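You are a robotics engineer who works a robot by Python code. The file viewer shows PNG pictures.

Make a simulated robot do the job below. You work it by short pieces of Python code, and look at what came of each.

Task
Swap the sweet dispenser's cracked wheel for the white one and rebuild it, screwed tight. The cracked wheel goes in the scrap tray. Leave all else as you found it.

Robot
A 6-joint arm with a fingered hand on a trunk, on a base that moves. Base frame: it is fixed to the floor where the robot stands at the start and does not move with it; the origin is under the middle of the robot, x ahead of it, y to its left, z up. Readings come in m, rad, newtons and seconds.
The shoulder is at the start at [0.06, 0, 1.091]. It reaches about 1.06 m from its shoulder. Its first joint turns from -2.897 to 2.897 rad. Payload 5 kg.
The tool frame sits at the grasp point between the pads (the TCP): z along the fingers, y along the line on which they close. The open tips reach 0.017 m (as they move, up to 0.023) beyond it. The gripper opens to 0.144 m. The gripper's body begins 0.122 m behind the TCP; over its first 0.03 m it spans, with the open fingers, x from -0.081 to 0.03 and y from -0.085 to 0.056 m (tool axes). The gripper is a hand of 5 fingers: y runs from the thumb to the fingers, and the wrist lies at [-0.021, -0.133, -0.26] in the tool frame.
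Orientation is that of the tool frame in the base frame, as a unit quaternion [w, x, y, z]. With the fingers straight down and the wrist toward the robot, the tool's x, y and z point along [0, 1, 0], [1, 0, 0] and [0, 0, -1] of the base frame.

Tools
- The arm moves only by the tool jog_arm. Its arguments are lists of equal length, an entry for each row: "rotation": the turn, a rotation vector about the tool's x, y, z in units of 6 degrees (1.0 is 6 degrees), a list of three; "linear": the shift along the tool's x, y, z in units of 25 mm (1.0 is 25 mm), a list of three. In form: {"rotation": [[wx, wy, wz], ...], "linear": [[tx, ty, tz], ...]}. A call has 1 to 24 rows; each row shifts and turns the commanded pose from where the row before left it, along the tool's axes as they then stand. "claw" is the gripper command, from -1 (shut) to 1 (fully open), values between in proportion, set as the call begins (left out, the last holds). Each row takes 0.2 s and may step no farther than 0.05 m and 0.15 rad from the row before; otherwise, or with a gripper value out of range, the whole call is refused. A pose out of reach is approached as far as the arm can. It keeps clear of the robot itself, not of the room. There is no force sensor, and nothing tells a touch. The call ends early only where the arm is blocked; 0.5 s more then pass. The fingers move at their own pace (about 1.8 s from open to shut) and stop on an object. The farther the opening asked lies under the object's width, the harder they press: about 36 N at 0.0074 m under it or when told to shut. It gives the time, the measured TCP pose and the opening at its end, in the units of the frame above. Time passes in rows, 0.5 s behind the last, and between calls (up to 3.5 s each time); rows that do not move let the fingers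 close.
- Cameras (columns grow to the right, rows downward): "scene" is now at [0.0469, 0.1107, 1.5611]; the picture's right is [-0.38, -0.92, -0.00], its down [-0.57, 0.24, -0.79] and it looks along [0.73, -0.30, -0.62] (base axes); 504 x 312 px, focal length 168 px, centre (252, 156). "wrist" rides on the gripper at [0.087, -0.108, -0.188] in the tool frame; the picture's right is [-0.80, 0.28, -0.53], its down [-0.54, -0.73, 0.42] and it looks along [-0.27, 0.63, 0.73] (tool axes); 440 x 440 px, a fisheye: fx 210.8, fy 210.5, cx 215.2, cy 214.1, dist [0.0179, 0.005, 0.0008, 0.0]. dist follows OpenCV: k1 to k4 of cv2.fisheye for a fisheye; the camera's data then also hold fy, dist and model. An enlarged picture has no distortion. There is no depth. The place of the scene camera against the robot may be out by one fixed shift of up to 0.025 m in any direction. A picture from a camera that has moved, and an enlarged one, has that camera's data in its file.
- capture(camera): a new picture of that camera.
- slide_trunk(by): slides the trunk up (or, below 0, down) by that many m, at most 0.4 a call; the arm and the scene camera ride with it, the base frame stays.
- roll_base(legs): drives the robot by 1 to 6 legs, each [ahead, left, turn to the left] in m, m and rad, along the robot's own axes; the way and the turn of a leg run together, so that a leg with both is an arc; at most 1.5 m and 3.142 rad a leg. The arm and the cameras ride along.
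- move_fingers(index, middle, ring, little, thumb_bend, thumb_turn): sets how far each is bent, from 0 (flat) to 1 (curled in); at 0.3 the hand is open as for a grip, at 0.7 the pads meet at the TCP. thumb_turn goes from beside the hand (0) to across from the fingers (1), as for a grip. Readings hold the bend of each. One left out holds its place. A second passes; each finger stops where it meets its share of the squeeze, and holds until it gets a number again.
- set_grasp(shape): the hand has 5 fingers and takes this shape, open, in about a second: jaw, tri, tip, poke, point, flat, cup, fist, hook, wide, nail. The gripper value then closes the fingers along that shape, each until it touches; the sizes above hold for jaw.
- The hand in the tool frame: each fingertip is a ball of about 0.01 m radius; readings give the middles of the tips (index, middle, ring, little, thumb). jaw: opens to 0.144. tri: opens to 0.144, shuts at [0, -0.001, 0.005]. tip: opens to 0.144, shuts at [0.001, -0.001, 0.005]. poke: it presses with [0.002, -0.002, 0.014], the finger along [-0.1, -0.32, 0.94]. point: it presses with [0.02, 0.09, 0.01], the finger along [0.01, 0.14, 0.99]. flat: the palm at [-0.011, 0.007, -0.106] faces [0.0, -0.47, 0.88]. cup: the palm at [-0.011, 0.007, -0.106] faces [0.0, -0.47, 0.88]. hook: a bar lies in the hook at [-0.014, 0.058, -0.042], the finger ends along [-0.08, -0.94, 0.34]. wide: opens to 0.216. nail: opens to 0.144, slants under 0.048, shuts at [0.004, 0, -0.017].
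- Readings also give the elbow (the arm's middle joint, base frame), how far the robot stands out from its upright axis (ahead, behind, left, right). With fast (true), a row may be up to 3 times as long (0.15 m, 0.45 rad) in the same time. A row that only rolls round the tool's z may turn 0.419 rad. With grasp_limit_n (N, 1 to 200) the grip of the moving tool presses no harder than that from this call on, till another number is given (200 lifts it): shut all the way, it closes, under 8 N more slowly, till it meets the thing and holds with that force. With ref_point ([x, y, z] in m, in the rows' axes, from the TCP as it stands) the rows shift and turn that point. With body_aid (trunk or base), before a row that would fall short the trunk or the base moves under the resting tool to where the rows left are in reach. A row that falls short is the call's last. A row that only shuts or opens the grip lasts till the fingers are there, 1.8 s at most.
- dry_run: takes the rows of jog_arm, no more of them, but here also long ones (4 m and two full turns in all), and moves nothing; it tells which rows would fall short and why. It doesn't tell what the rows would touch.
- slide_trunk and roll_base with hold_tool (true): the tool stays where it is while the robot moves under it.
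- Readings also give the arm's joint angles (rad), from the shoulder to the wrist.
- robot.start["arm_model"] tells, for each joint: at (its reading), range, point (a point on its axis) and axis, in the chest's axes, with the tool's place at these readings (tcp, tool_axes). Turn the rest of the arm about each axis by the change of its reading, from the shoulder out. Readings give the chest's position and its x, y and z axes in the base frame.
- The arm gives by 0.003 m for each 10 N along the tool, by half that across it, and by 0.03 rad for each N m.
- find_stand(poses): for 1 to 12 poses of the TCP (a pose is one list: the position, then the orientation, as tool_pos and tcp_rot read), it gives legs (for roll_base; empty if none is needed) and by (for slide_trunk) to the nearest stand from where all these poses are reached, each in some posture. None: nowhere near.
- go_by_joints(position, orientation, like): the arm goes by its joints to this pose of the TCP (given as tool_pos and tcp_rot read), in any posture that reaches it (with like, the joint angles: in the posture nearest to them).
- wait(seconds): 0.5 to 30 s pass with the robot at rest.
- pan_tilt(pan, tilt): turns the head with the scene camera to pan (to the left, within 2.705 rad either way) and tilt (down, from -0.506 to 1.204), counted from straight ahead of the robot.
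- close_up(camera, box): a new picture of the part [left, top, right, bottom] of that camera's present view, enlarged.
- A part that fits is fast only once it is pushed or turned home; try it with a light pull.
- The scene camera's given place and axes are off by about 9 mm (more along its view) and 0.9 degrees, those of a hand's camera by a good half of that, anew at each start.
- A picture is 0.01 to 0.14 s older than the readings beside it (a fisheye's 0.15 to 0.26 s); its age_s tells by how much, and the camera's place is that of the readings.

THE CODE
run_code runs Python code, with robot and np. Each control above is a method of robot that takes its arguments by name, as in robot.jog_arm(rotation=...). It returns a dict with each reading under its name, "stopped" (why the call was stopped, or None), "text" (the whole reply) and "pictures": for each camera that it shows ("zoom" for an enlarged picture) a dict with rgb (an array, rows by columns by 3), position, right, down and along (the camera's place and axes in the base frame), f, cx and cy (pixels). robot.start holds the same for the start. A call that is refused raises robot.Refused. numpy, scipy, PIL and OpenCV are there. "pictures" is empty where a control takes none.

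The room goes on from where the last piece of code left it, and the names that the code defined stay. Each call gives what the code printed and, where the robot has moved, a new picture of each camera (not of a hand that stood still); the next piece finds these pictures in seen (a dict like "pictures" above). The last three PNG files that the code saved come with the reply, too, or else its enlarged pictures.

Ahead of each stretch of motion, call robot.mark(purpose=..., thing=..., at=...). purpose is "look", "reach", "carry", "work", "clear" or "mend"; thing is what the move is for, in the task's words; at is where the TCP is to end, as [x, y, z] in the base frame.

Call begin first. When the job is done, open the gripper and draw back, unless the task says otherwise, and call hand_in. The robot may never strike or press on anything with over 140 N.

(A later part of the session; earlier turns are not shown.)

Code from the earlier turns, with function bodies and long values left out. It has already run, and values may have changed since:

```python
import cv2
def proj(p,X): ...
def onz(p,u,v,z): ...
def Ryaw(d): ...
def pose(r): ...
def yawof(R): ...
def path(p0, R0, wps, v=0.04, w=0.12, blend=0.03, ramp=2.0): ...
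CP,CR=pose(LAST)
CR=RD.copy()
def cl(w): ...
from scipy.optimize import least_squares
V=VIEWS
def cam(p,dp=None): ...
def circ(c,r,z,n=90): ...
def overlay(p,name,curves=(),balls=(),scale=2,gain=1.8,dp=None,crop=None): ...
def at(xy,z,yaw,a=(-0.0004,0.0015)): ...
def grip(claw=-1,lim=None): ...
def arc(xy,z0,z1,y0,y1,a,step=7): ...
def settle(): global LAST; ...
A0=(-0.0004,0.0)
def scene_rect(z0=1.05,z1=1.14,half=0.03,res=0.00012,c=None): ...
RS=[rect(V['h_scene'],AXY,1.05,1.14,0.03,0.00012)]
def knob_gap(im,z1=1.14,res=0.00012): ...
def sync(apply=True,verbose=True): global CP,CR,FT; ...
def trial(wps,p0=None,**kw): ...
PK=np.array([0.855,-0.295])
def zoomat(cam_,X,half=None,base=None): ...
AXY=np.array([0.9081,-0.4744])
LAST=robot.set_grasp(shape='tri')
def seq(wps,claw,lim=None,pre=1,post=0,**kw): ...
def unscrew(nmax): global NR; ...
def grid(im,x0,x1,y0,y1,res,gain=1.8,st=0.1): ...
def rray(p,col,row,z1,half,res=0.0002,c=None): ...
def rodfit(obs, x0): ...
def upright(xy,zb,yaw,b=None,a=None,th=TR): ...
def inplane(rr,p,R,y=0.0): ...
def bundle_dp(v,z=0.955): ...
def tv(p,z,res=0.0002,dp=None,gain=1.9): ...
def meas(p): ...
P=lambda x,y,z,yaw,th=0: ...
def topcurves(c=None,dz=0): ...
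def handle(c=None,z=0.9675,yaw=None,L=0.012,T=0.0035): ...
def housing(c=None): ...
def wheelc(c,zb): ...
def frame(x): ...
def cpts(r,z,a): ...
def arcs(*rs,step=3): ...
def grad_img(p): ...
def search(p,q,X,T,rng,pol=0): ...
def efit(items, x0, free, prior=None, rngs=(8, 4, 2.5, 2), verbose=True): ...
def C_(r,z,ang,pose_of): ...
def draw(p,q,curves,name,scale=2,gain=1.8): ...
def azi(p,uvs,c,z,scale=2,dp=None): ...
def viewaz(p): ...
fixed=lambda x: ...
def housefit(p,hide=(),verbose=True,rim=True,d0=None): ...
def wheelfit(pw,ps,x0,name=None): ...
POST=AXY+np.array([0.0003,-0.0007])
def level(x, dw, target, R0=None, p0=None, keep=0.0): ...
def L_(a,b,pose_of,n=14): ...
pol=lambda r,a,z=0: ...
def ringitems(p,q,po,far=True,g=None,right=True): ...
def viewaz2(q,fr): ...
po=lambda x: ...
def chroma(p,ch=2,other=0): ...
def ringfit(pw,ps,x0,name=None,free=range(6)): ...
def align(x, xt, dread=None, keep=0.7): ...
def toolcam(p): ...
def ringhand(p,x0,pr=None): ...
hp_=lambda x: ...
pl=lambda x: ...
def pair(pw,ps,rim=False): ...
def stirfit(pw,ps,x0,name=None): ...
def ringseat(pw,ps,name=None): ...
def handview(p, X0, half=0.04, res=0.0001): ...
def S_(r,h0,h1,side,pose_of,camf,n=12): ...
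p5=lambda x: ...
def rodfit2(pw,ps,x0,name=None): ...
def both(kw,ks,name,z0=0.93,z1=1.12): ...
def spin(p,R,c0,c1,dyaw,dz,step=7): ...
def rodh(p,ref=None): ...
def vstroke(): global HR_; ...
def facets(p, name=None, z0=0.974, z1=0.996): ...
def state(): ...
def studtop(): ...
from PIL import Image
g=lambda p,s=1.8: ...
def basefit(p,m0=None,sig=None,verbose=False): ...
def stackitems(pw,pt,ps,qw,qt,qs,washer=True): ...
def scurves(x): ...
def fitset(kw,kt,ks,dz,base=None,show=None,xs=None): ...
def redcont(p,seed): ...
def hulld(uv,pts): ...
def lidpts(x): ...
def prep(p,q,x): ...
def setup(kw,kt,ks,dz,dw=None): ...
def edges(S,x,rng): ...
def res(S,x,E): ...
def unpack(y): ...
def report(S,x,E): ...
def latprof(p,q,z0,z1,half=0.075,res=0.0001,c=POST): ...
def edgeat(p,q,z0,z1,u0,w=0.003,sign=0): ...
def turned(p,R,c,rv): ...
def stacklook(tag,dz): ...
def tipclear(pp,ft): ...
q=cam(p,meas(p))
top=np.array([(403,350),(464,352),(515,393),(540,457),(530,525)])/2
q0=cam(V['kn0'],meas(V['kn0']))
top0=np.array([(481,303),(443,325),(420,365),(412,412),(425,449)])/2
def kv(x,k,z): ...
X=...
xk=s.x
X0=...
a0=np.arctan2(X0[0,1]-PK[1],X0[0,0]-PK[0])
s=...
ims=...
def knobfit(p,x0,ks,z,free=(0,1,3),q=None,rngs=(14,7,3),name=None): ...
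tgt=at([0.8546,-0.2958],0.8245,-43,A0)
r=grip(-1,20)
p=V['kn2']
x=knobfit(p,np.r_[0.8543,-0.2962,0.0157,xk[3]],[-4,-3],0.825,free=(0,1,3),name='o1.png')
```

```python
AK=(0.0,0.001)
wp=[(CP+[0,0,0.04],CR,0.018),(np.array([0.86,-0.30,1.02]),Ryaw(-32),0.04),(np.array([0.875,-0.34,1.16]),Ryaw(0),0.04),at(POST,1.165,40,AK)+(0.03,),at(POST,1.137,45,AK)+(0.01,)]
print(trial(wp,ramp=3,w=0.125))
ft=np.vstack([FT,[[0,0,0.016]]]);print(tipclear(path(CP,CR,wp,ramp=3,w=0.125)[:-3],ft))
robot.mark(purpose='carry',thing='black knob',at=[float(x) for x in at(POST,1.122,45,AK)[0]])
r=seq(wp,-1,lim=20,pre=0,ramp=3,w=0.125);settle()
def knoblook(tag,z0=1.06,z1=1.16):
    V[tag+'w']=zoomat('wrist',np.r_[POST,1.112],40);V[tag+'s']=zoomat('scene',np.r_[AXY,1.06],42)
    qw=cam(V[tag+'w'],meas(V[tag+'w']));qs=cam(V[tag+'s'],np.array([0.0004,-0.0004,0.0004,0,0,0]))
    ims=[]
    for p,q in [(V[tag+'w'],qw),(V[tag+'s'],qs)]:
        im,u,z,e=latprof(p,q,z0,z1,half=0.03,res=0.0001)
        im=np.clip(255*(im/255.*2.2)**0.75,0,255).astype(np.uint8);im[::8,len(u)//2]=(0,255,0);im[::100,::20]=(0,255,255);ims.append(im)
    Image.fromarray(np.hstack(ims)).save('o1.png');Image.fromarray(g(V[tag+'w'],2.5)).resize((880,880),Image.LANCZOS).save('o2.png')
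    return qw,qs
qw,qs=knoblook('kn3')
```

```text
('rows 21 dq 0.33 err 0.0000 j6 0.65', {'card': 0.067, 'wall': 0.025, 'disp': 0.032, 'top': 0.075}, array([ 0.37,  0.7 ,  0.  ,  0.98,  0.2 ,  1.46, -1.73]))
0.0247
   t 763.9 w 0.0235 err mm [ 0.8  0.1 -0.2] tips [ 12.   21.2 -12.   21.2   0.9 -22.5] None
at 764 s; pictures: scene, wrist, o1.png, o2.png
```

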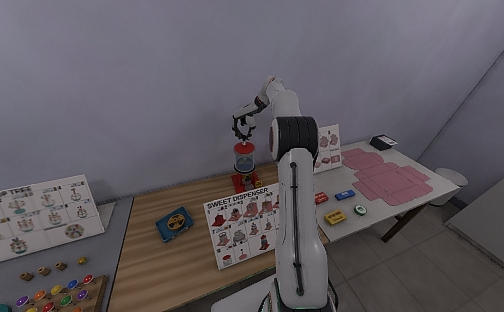

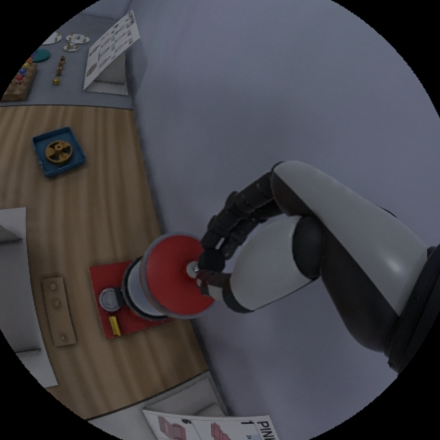

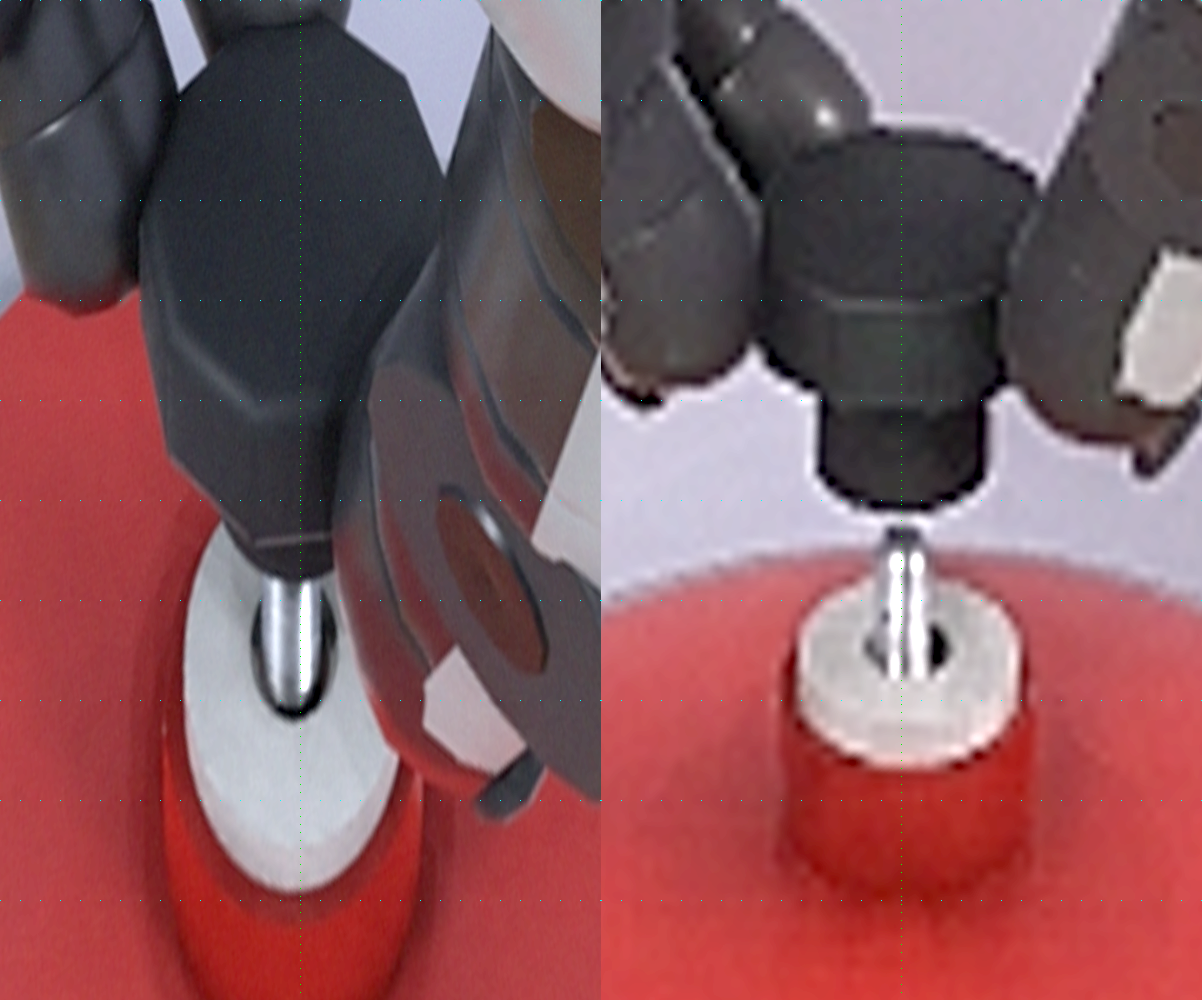

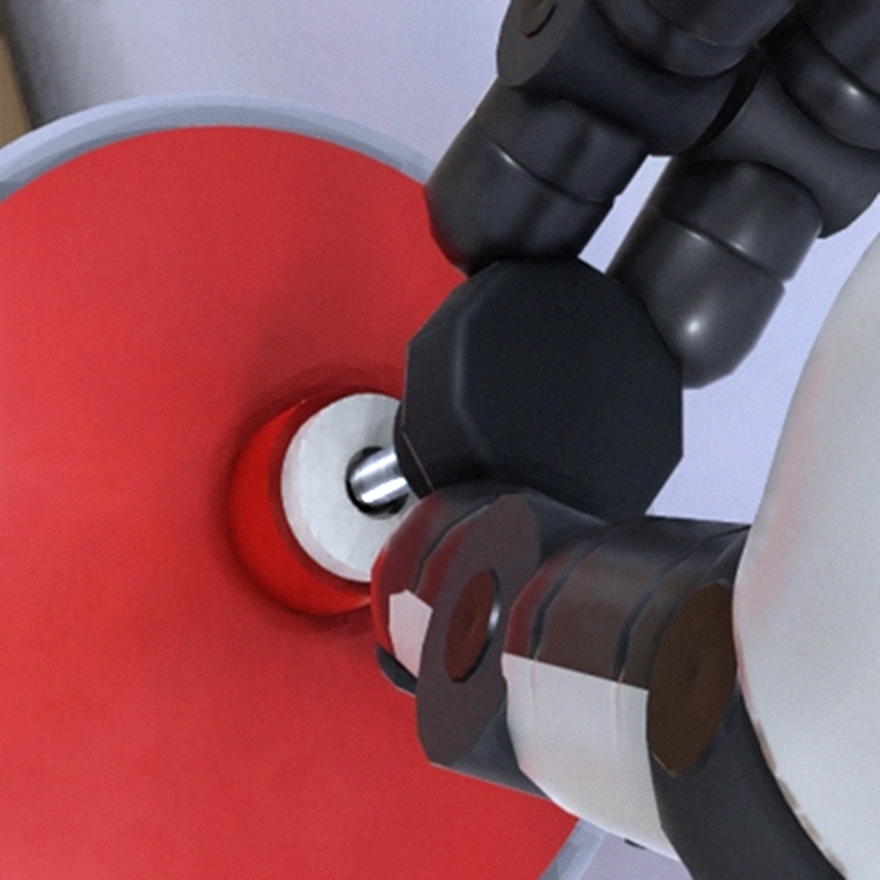

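```python
def polym(ks,dz,Rr=None):
    def m(x):
        Pn=[];T=[];xx=np.r_[x[0],x[1],Rr or 0.0157,x[3]]
        for k in ks:
            a,b=kv(xx,[k,k+1],x[2]+dz)
            for t in np.linspace(0.2,0.8,5): Pn.append(a+t*(b-a));T.append((b-a)/np.linalg.norm(b-a))
        return np.array(Pn),np.array(T)
    return m
def washfit(p,q,x0,arcs_,rngs):
    return efit([(p,lambda x:q,C_(0.0109,0.0,arcs_,pl),0,1)],x0,[0,1],rngs=rngs,verbose=False)
for k in ['j_top','j_scene','i_top','h_top','h_scene']:
    print(k,np.round(V[k]['meas'][0],4),np.round(V[k]['CP'],4))
qj=cam(V['j_top'],meas(V['j_top']));qjs=cam(V['j_scene'],np.array([0.001,-0.0004,0.0004,0,0,0]))
ims=[]
for p,q in [(V['j_top'],qj),(V['j_scene'],qjs)]:
    im,u,z,e=latprof(p,q,1.06,1.16,half=0.03,res=0.0001)
    im=np.clip(255*(im/255.*2.2)**0.75,0,255).astype(np.uint8);im[::8,len(u)//2]=(0,255,0);im[::100,::20]=(0,255,255);ims.append(im)
Image.fromarray(np.hstack(ims)).save('o1.png')
x=np.r_[POST,1.137,np.radians(10.5+88)]
cur=[kv(np.r_[x[:2],0.0157,x[3]],np.arange(10),x[2]),kv(np.r_[x[:2],0.0157,x[3]],np.arange(10),x[2]-0.01),circ(x[:2],0.0085,x[2]-0.022,30),circ(POST,0.0109,1.0937,40)]
draw(V['kn3w'],qw,cur,'o2.png',gain=3)
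for k in range(10): print(k,np.round(proj(qw,cur[0][k])[0]*2),end='; ')
```

```text
j_top [ 0.9072 -0.4719  1.1213] [ 0.9077 -0.4741  1.1196]
j_scene [ 0.9072 -0.4719  1.1213] [ 0.9077 -0.4741  1.1196]
i_top [ 0.9069 -0.4722  1.12  ] [ 0.9077 -0.4741  1.1198]
h_top [ 0.9086 -0.4717  1.1137] [ 0.9089 -0.4722  1.113 ]
h_scene [ 0.9086 -0.4717  1.1137] [ 0.9089 -0.4722  1.113 ]
0 [490. 269.]; 1 [439. 327.]; 2 [433. 416.]; 3 [476. 502.]; 4 [552. 547.]; 5 [627. 534.]; 6 [672. 470.]; 7 [673. 384.]; 8 [632. 306.]; 9 [563. 262.];
at 764 s; pictures: o1.png, o2.png
```

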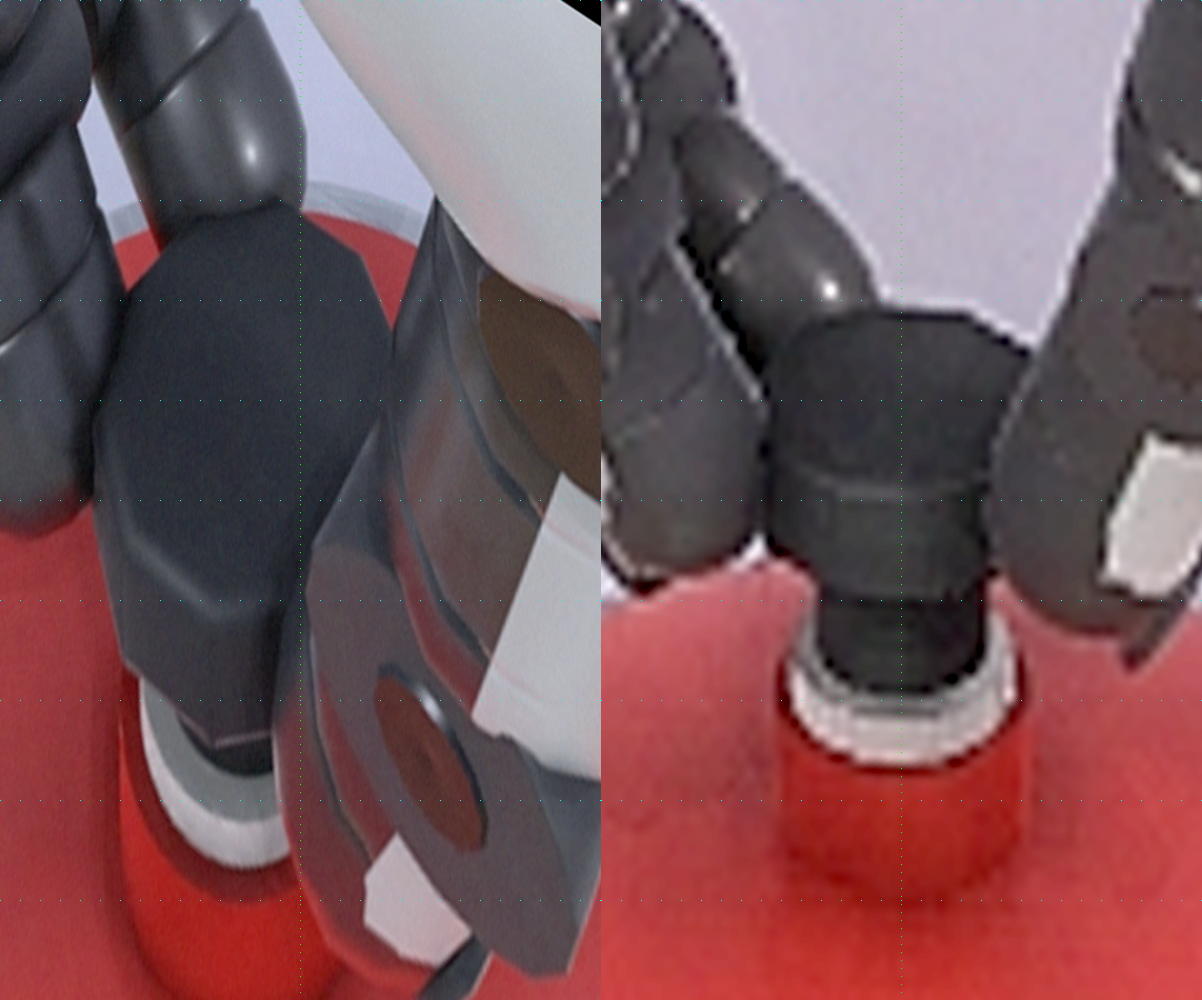

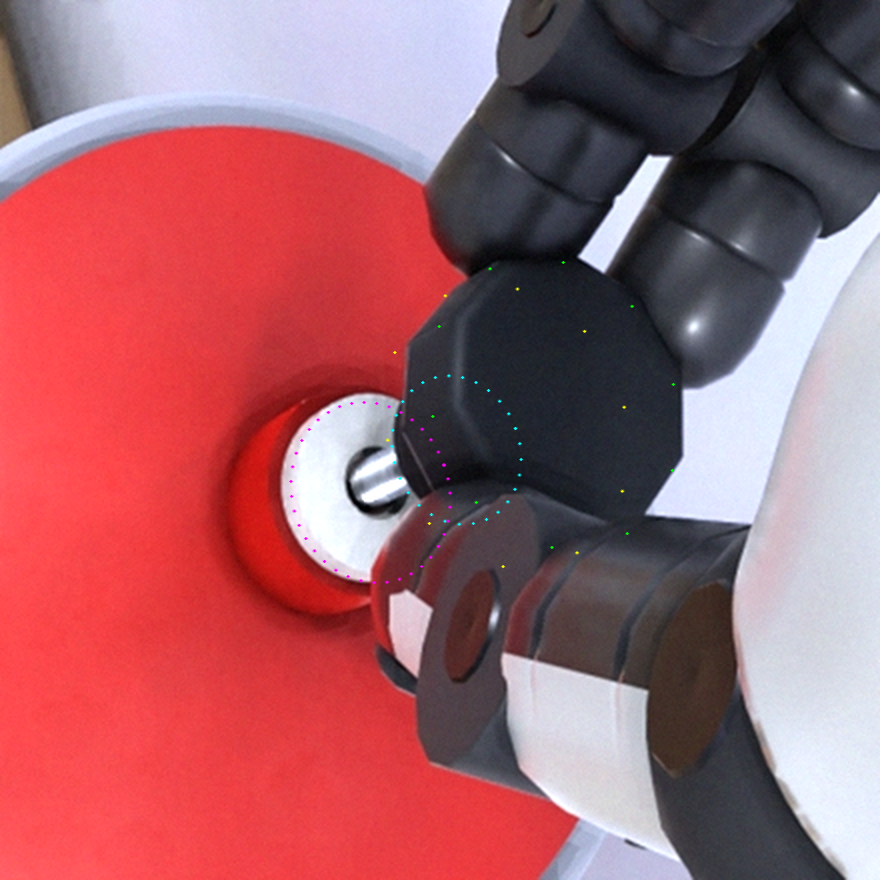

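```python
def gam(p):
    q=dict(p);a=np.asarray(p['rgb']).astype(np.float32);q['G']=cv2.GaussianBlur(60*np.log(a+6),(0,0),0.7);return q
def knobpair(pw,ps,qw,qs,xk0,ks_top,ks_bot,xw0,name=('o1.png','o2.png'),w_arcs=None):
    aw=viewaz(pw);as_=viewaz(ps);cw=lambda x:qw;cs=lambda x:qs
    fr=lambda x:frame(np.r_[x[:3],0,0])
    it=[(pw,cw,polym(ks_top,-0.0007),0,1),(gam(pw),cw,polym(ks_bot,-0.0105),0,0.7),
        (ps,cs,C_(0.0085,-0.022,arcs((as_-80,as_+80),step=10),fr),0,3),
        (ps,cs,S_(0.0085,-0.021,-0.017,1,fr,cs,4),0,3),(ps,cs,S_(0.0085,-0.021,-0.017,-1,fr,cs,4),0,3),
        (ps,cs,C_(0.0152,-0.0007,arcs((as_+125,as_+185),step=8),fr),0,3)]
    xk_=efit(it,xk0,range(4),rngs=(8,4,2.5))
    it=[(pw,cw,C_(0.0109,-0.003,arcs((aw-75,aw+55),step=6),fr),0,1),(ps,cs,C_(0.0109,-0.003,arcs((as_-70,as_+70),step=10),fr),0,3)]
    xw_=efit(it,xw0,range(3),rngs=(8,4,2.5))
    it=[(chroma(pw,0,2),cw,C_(0.0127,0,arcs((aw-75,aw+55),step=6),fr),0,1)]
    print('knob',np.round((xk_[:2]-POST)*1000,2),round(xk_[2],4),round(np.degrees(xk_[3]),1),'washer',np.round((xw_[:2]-POST)*1000,2),round(xw_[2],4),'diff',np.round((xk_[:3]-xw_[:3])*1000,2))
    cur=[polym(range(10),-0.0007)(xk_)[0],polym(range(10),-0.0105)(xk_)[0],circ(xk_[:2],0.0085,xk_[2]-0.022,30),circ(xw_[:2],0.0109,xw_[2]-0.003,40),circ(xw_[:2],0.0109,xw_[2],40)]
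    draw(pw,qw,cur,name[0],gain=3)
    im=draw(ps,qs,cur,None,scale=6,gain=2.2);u,v=(proj(qs,xk_[:3]-[0,0,0.02])[0]*6).astype(int);Image.fromarray(im[max(0,v-300):v+300,u-300:u+300]).save(name[1])
    return xk_,xw_
xk_,xw_=knobpair(V['kn3w'],V['kn3s'],qw,qs,np.r_[POST+[0.0015,0.0003],1.1368,np.radians(101)],[5,6,7,8,9],[0,1,2],np.r_[POST+[0,0.0005],1.0937])
```

```text
fit ['21:-0.19/0.42', '14:-0.32/0.55', '15:6.74/6.74', '4:4.90/4.90', '4:3.02/3.02', '8:0.01/0.01']
 fit ['22:-0.01/0.11', '15:-0.13/2.23']
knob [1.24 0.46] 1.1383 98.5 washer [0.32 0.64] 1.0939 diff [ 0.92 -0.18 44.47]
at 764 s; pictures: o1.png, o2.png
```

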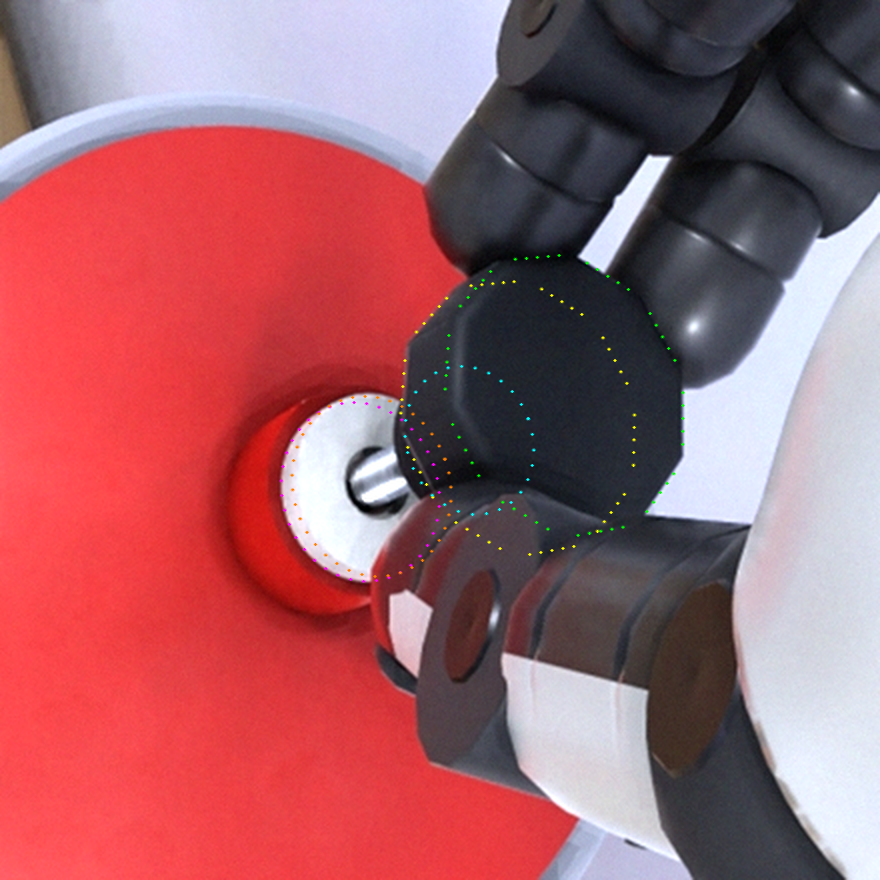

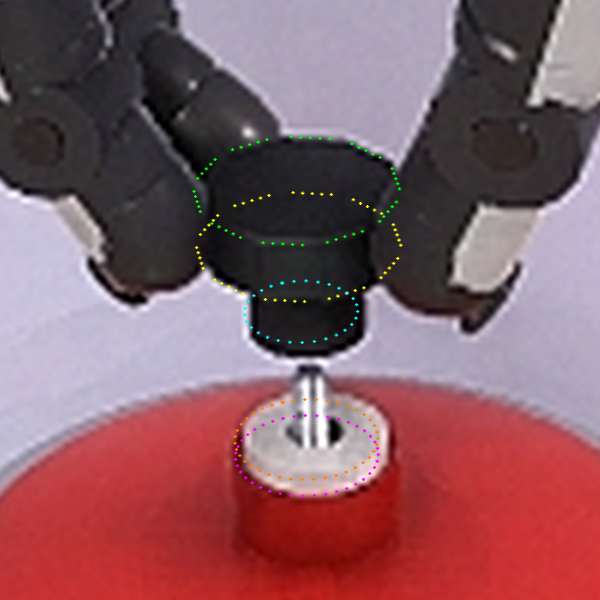

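```python
fixedW=lambda x:frame(np.r_[POST,1.0937,0,0])
def regwash(p,m0,sig):
    a=viewaz(p);w=p['cam']=='wrist';cf=lambda x:cam(p,np.r_[x[:3],0,0,0])
    it=[(p,cf,C_(0.0109,-0.0035,arcs((a-75,a+45) if w else (a-70,a+70),step=6),fixedW),0,1)]
    if w: it+=[(p,cf,S_(0.0127,-0.012,-0.005,-1,fixedW,cf,4),0,0.3)]
    x=efit(it,m0,range(3),prior=lambda x:(x-m0)/sig,rngs=(8,4,2.5),verbose=False)
    return cf(x),x
def knobfit2(pw,ps,qw,qs,x0,ks_top,ks_bot,free,name=('o1.png','o2.png')):
    # x: 0-2 top centre, 3 yaw, 4 stem length, 5 head depth
    aw=viewaz(pw);as_=viewaz(ps);cw=lambda x:qw;cs=lambda x:qs
    fr=lambda x:frame(np.r_[x[:3],0,0]);L=lambda x:-x[4]
    hb=lambda x:polym(ks_bot,-x[5])(x)
    it=[(pw,cw,polym(ks_top,-0.0007),0,1),(gam(pw),cw,hb,0,0.7),
        (pw,cw,C_(0.0085,L,arcs((aw-35,aw+15),step=8),fr),0,0.7),
        (ps,cs,C_(0.0085,L,arcs((as_-60,as_+60),step=10),fr),0,3),
        (ps,cs,S_(0.0085,-0.022,-0.018,1,fr,cs,4),0,3),(ps,cs,S_(0.0085,-0.022,-0.018,-1,fr,cs,4),0,3),
        (ps,cs,C_(0.0152,-0.0007,arcs((as_+125,as_+185),step=8),fr),0,3)]
    x=efit(it,x0,free,rngs=(5,4,2.5))
    print('knob',np.round((x[:2]-POST)*1000,2),round(x[2],4),round(np.degrees(x[3]),1),np.round(x[4:],4))
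    cur=[polym(range(10),-0.0007)(x)[0],polym(range(10),-x[5])(x)[0],circ(x[:2],0.0085,x[2]-x[4],30),circ(POST,0.0109,1.0902,40),circ(POST,0.0109,1.0937,40)]
    a=draw(pw,qw,cur,None,gain=3)
    im=draw(ps,qs,cur,None,scale=8,gain=2.2);u,v=(proj(qs,x[:3]-[0,0,0.02])[0]*8).astype(int);im=np.pad(im,((440,440),(300,300),(0,0)))[v:v+880,u:u+600]
    Image.fromarray(np.hstack([a,im])).save(name)
    return x
qw2,dw=regwash(V['kn3w'],meas(V['kn3w'])[:3],0.0007);qs2,ds=regwash(V['kn3s'],np.array([0.0004,-0.0004,0.0004]),0.0007);print(np.round(dw*1000,2),np.round(ds*1000,2))
xn=knobfit2(V['kn3w'],V['kn3s'],qw2,qs2,np.r_[POST+[0.001,-0.0002],1.138,np.radians(98.5),0.0238,0.0105],[5,6,7,8,9],[0,1,2],range(6),'o1.png')
m0=meas(V['j_top'])[:3]+np.array([0.0,-0.0046,0])
qjw,dw=regwash(V['j_top'],m0,0.0007);qjs,ds=regwash(V['j_scene'],np.array([0.001,-0.0004,0.0004]),0.0007);print(np.round(dw*1000,2),np.round(ds*1000,2))
xj=knobfit2(V['j_top'],V['j_scene'],qjw,qjs,np.r_[POST,1.120,np.radians(96),xn[4:]],[5,6,7,8,9],[0,1,2],range(4),'o2.png')
```

```text
[ 0.21 -0.85 -0.3 ] [ 0.3   0.32 -0.17]
 fit ['21:0.05/0.23', '13:-0.10/0.24', '7:0.54/0.54', '13:0.08/0.11', '4:-0.02/0.02', '4:-0.77/0.77', '8:-0.47/0.75']
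knob [ 1.52 -0.01] 1.1371 100.2 [0.0248 0.01  ]
[-1.35 -2.94  1.51] [ 0.88 -0.37 -0.61]
 fit ['18:1.05/1.06', '12:0.57/0.72', '7:0.14/0.14', '13:0.15/0.58', '4:0.56/0.56', '4:-0.57/0.57', '8:-0.14/0.40']
knob [-0.18  0.  ] 1.1196 94.8 [0.0248 0.01  ]
at 764 s; pictures: o1.png, o2.png
```

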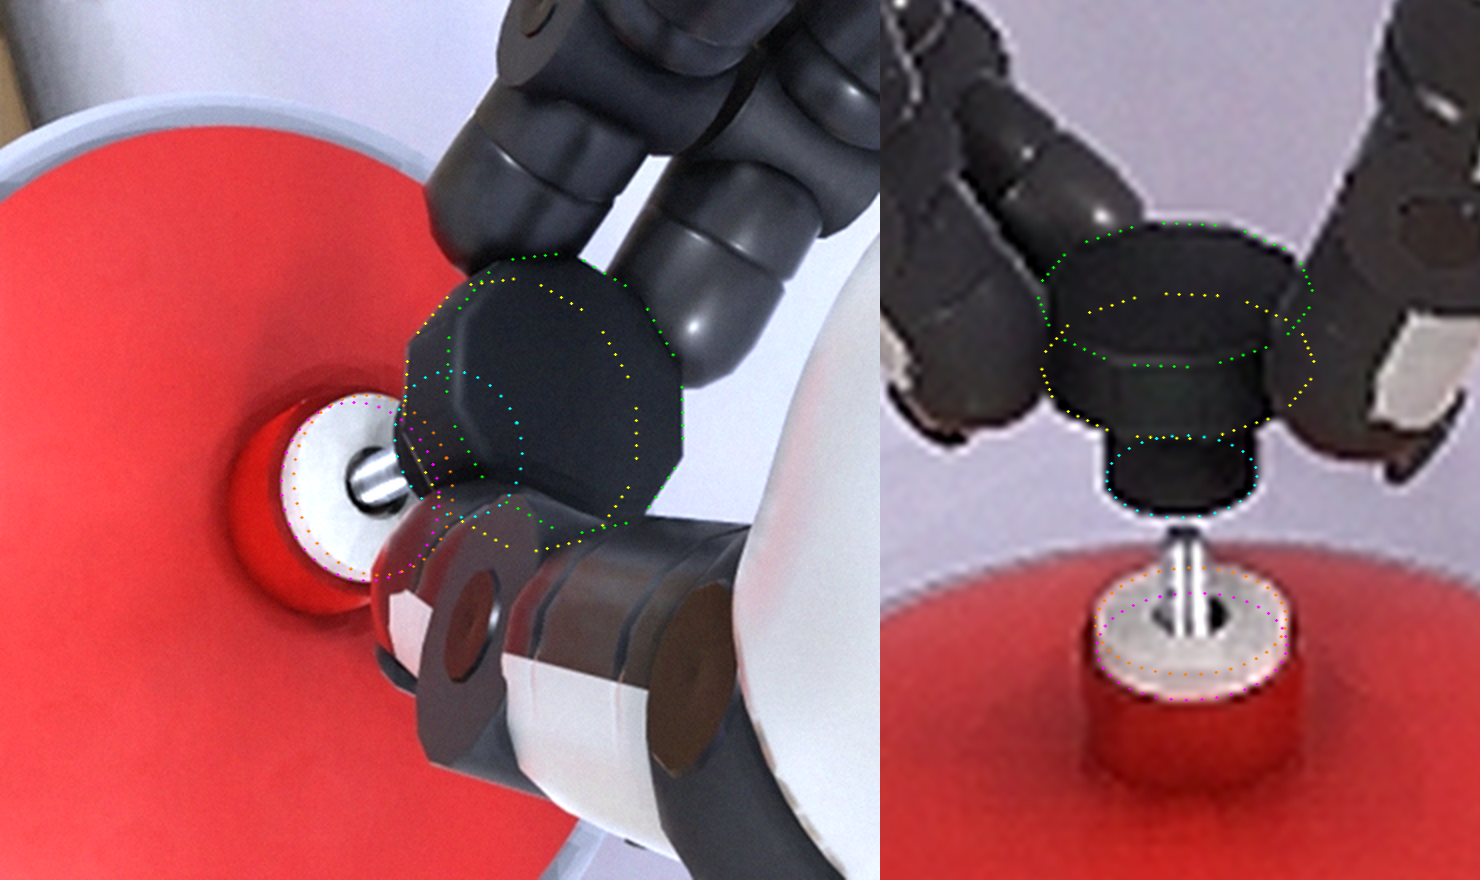

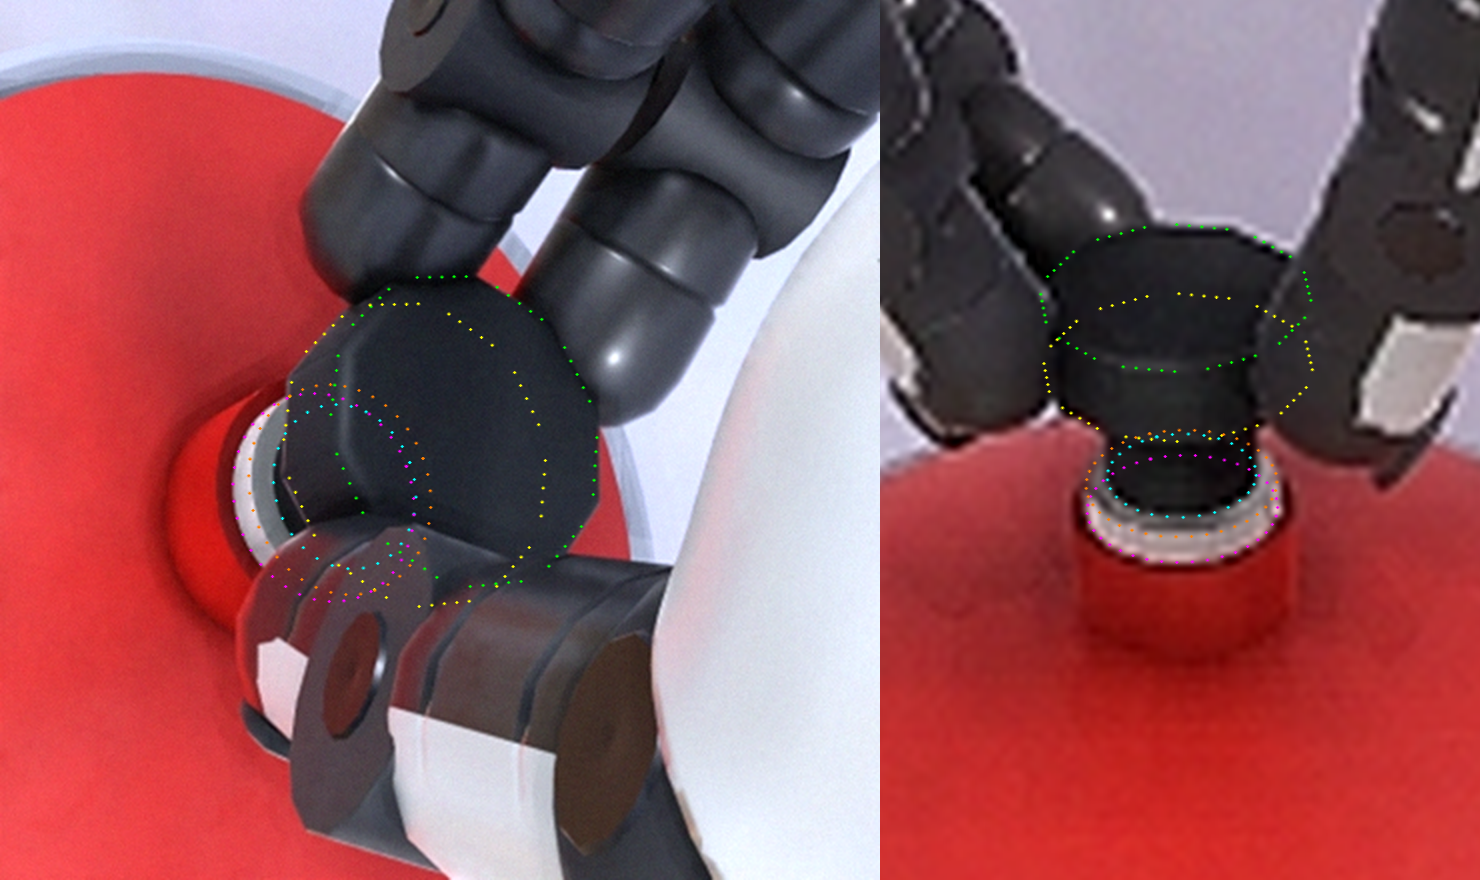

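```python
CK=POST+np.array([-0.0005,0.0002])
r=seq([at(CK,1.133,45,AK)+(0.002,),at(CK,1.1215,45,AK)+(0.002,)],-1,lim=20,pre=0);settle()
qw,qs=knoblook('kn4')
qw2,dw=regwash(V['kn4w'],meas(V['kn4w'])[:3],0.0007);qs2,ds=regwash(V['kn4s'],np.array([0.0004,-0.0004,0.0004]),0.0007);print(np.round(dw*1000,2),np.round(ds*1000,2))
x4=knobfit2(V['kn4w'],V['kn4s'],qw2,qs2,np.r_[POST+[0.0005,0],1.1225,xn[3:]],[5,6,7,8,9],[0,1,2],range(4),'o3.png')
```

```text
t 766.4 w 0.0237 err mm [-0.8  1.   2.7] tips [ 12.1  21.1 -11.9  21.1   1.  -21.8] None
[-1.31 -0.65  2.54] [ 0.34  0.11 -0.44]
 fit ['22:0.75/0.89', '15:0.42/0.42', '7:0.38/0.38', '13:0.35/0.35', '4:1.91/1.91', '4:-1.85/1.85', '8:-0.05/0.60']
knob [0.5  0.44] 1.1229 101.8 [0.0248 0.01  ]
at 767 s; pictures: scene, wrist, o1.png, o2.png, o3.png
```

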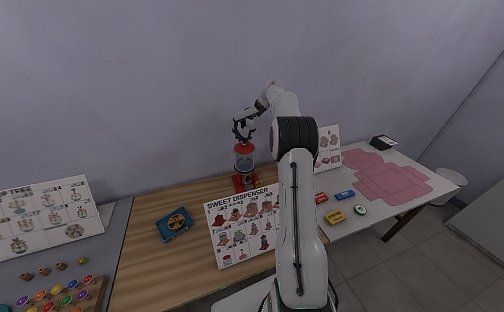

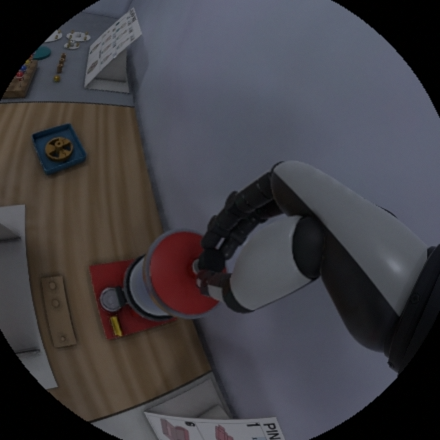

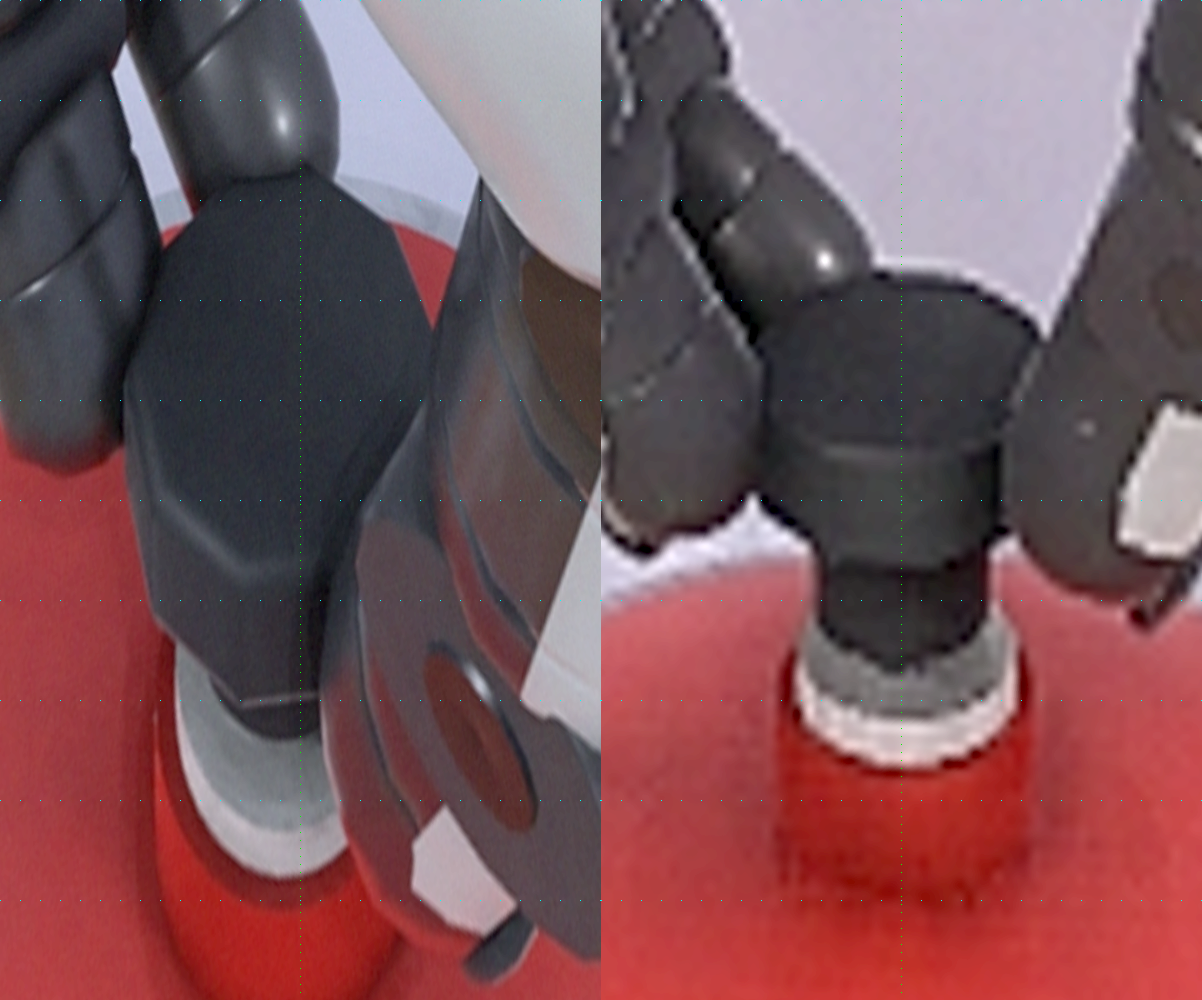

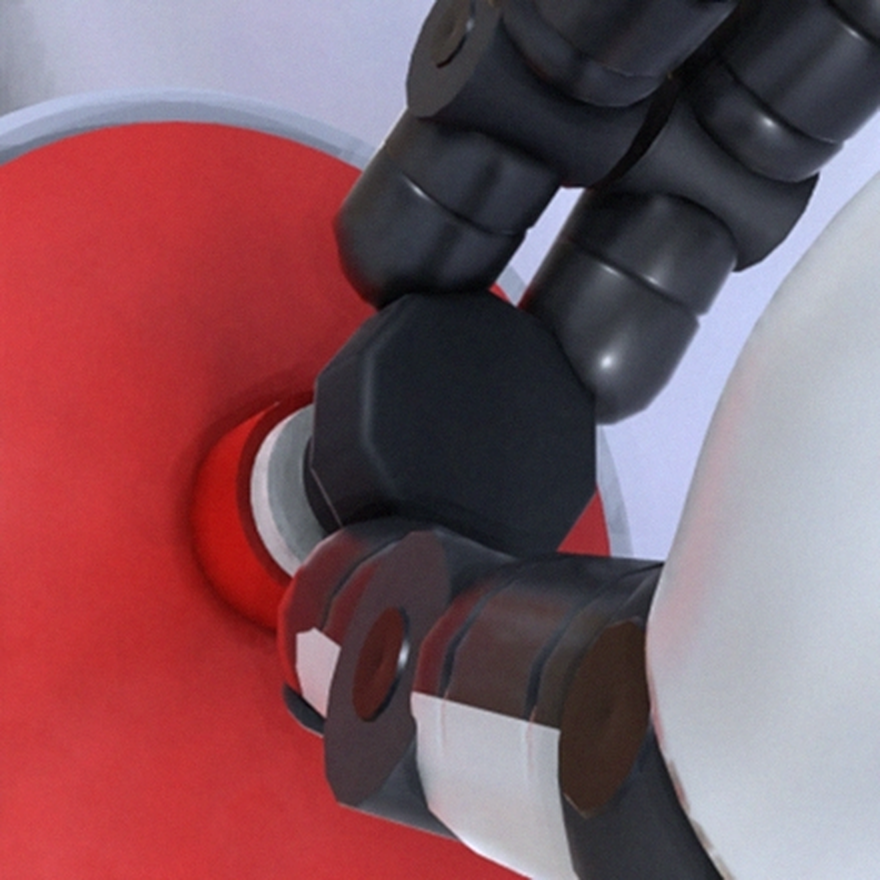

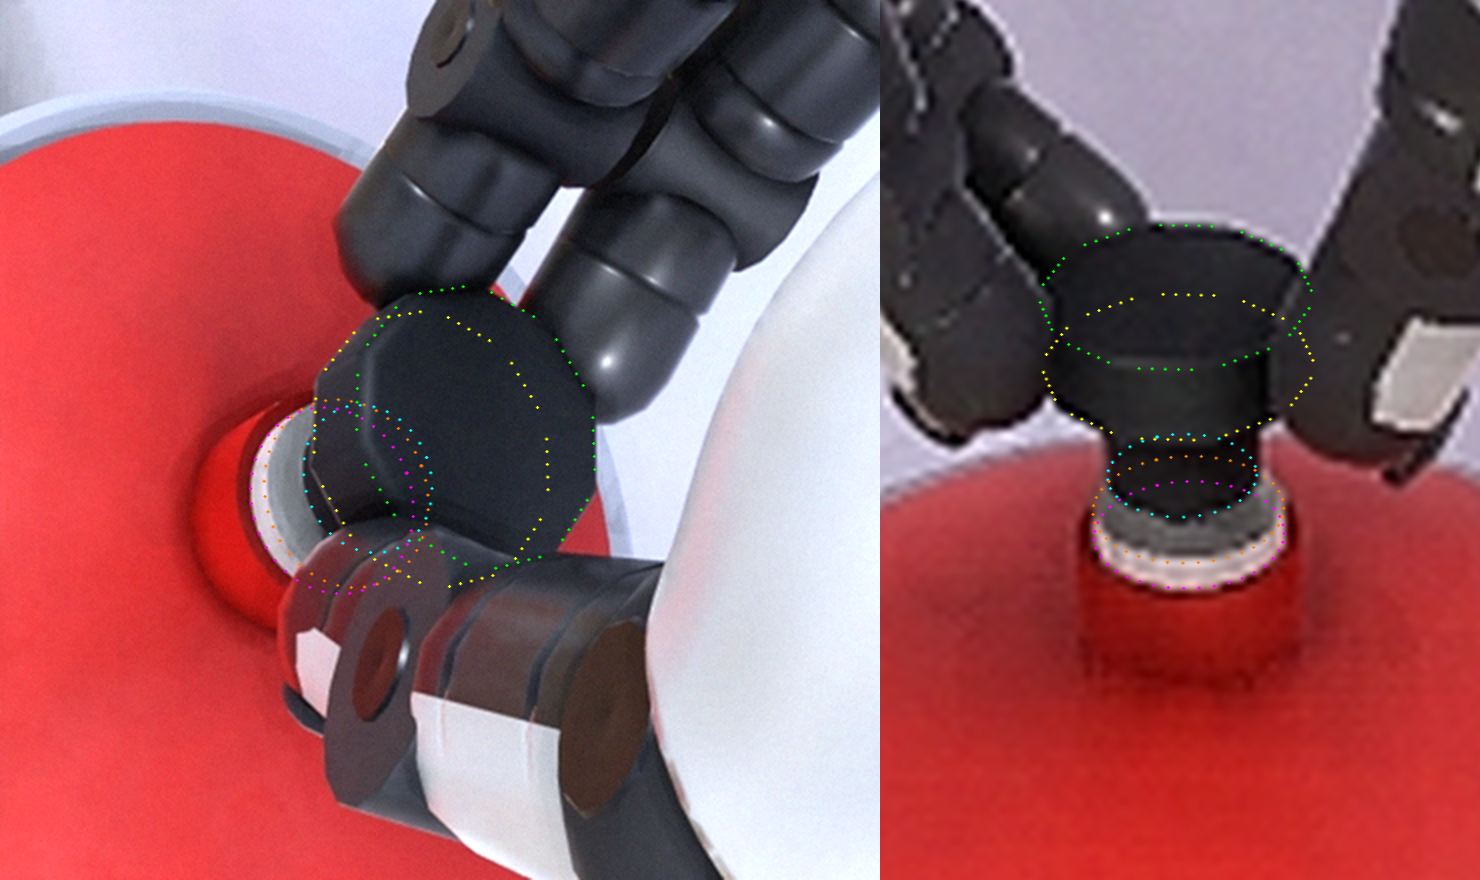

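```python
try: print([knob_gap(i) for i in RS])
except Exception as e: print(e)
p,im=scene_rect();print('start',knob_gap(im));KS=[im]
robot.mark(purpose='work',thing='black knob',at=[float(x) for x in at(CK,1.1185,-75,AK)[0]])
r=seq(arc(CK,1.1215,1.1213,45,-75,AK),-1,20,pre=0,w=0.13)
p=zoomat('wrist',np.r_[POST,1.112],40);V['kn5w']=p
Image.fromarray(g(p,2.5)).resize((880,880),Image.LANCZOS).save('o1.png')
r=seq(arc(CK,1.1213,1.1222,-75,45,AK),cl(0.042),pre=1,w=0.14)
p,im=scene_rect();print(knob_gap(im));KS.append(im)
Image.fromarray(np.clip(np.hstack([RS[0],RS[-1]]+KS)*2.0,0,255).astype(np.uint8)).save('o2.png')
```

```text
[(np.float64(6.36), np.float64(45.24)), (np.float64(6.84), np.float64(45.24)), (np.float64(7.08), np.float64(45.36)), (np.float64(7.32), np.float64(46.08)), (np.float64(7.8), np.float64(46.2)), (np.float64(8.04), np.float64(46.44)), (np.float64(8.16), np.float64(46.92)), (np.float64(8.76), np.float64(47.4)), (np.float64(9.12), np.float64(47.52)), (np.float64(9.24), np.float64(48.0)), (np.float64(9.96), np.float64(48.24)), (np.float64(9.24), np.float64(48.48)), (np.float64(13.68), np.float64(52.56))]
start (np.float64(9.6), np.float64(49.08))
   t 770.9 w 0.0231 err mm [0.7 1.8 1.4] tips [ 11.8  19.9 -12.1  21.    1.1 -22. ] None
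   t 775.7 w 0.0421 err mm [-1.  -0.2 -0.2] tips [ 12.1  30.8 -11.9  30.8   0.1 -32.2] None
(np.float64(9.12), np.float64(48.6))
at 776 s; pictures: scene, wrist, o1.png, o2.png
```

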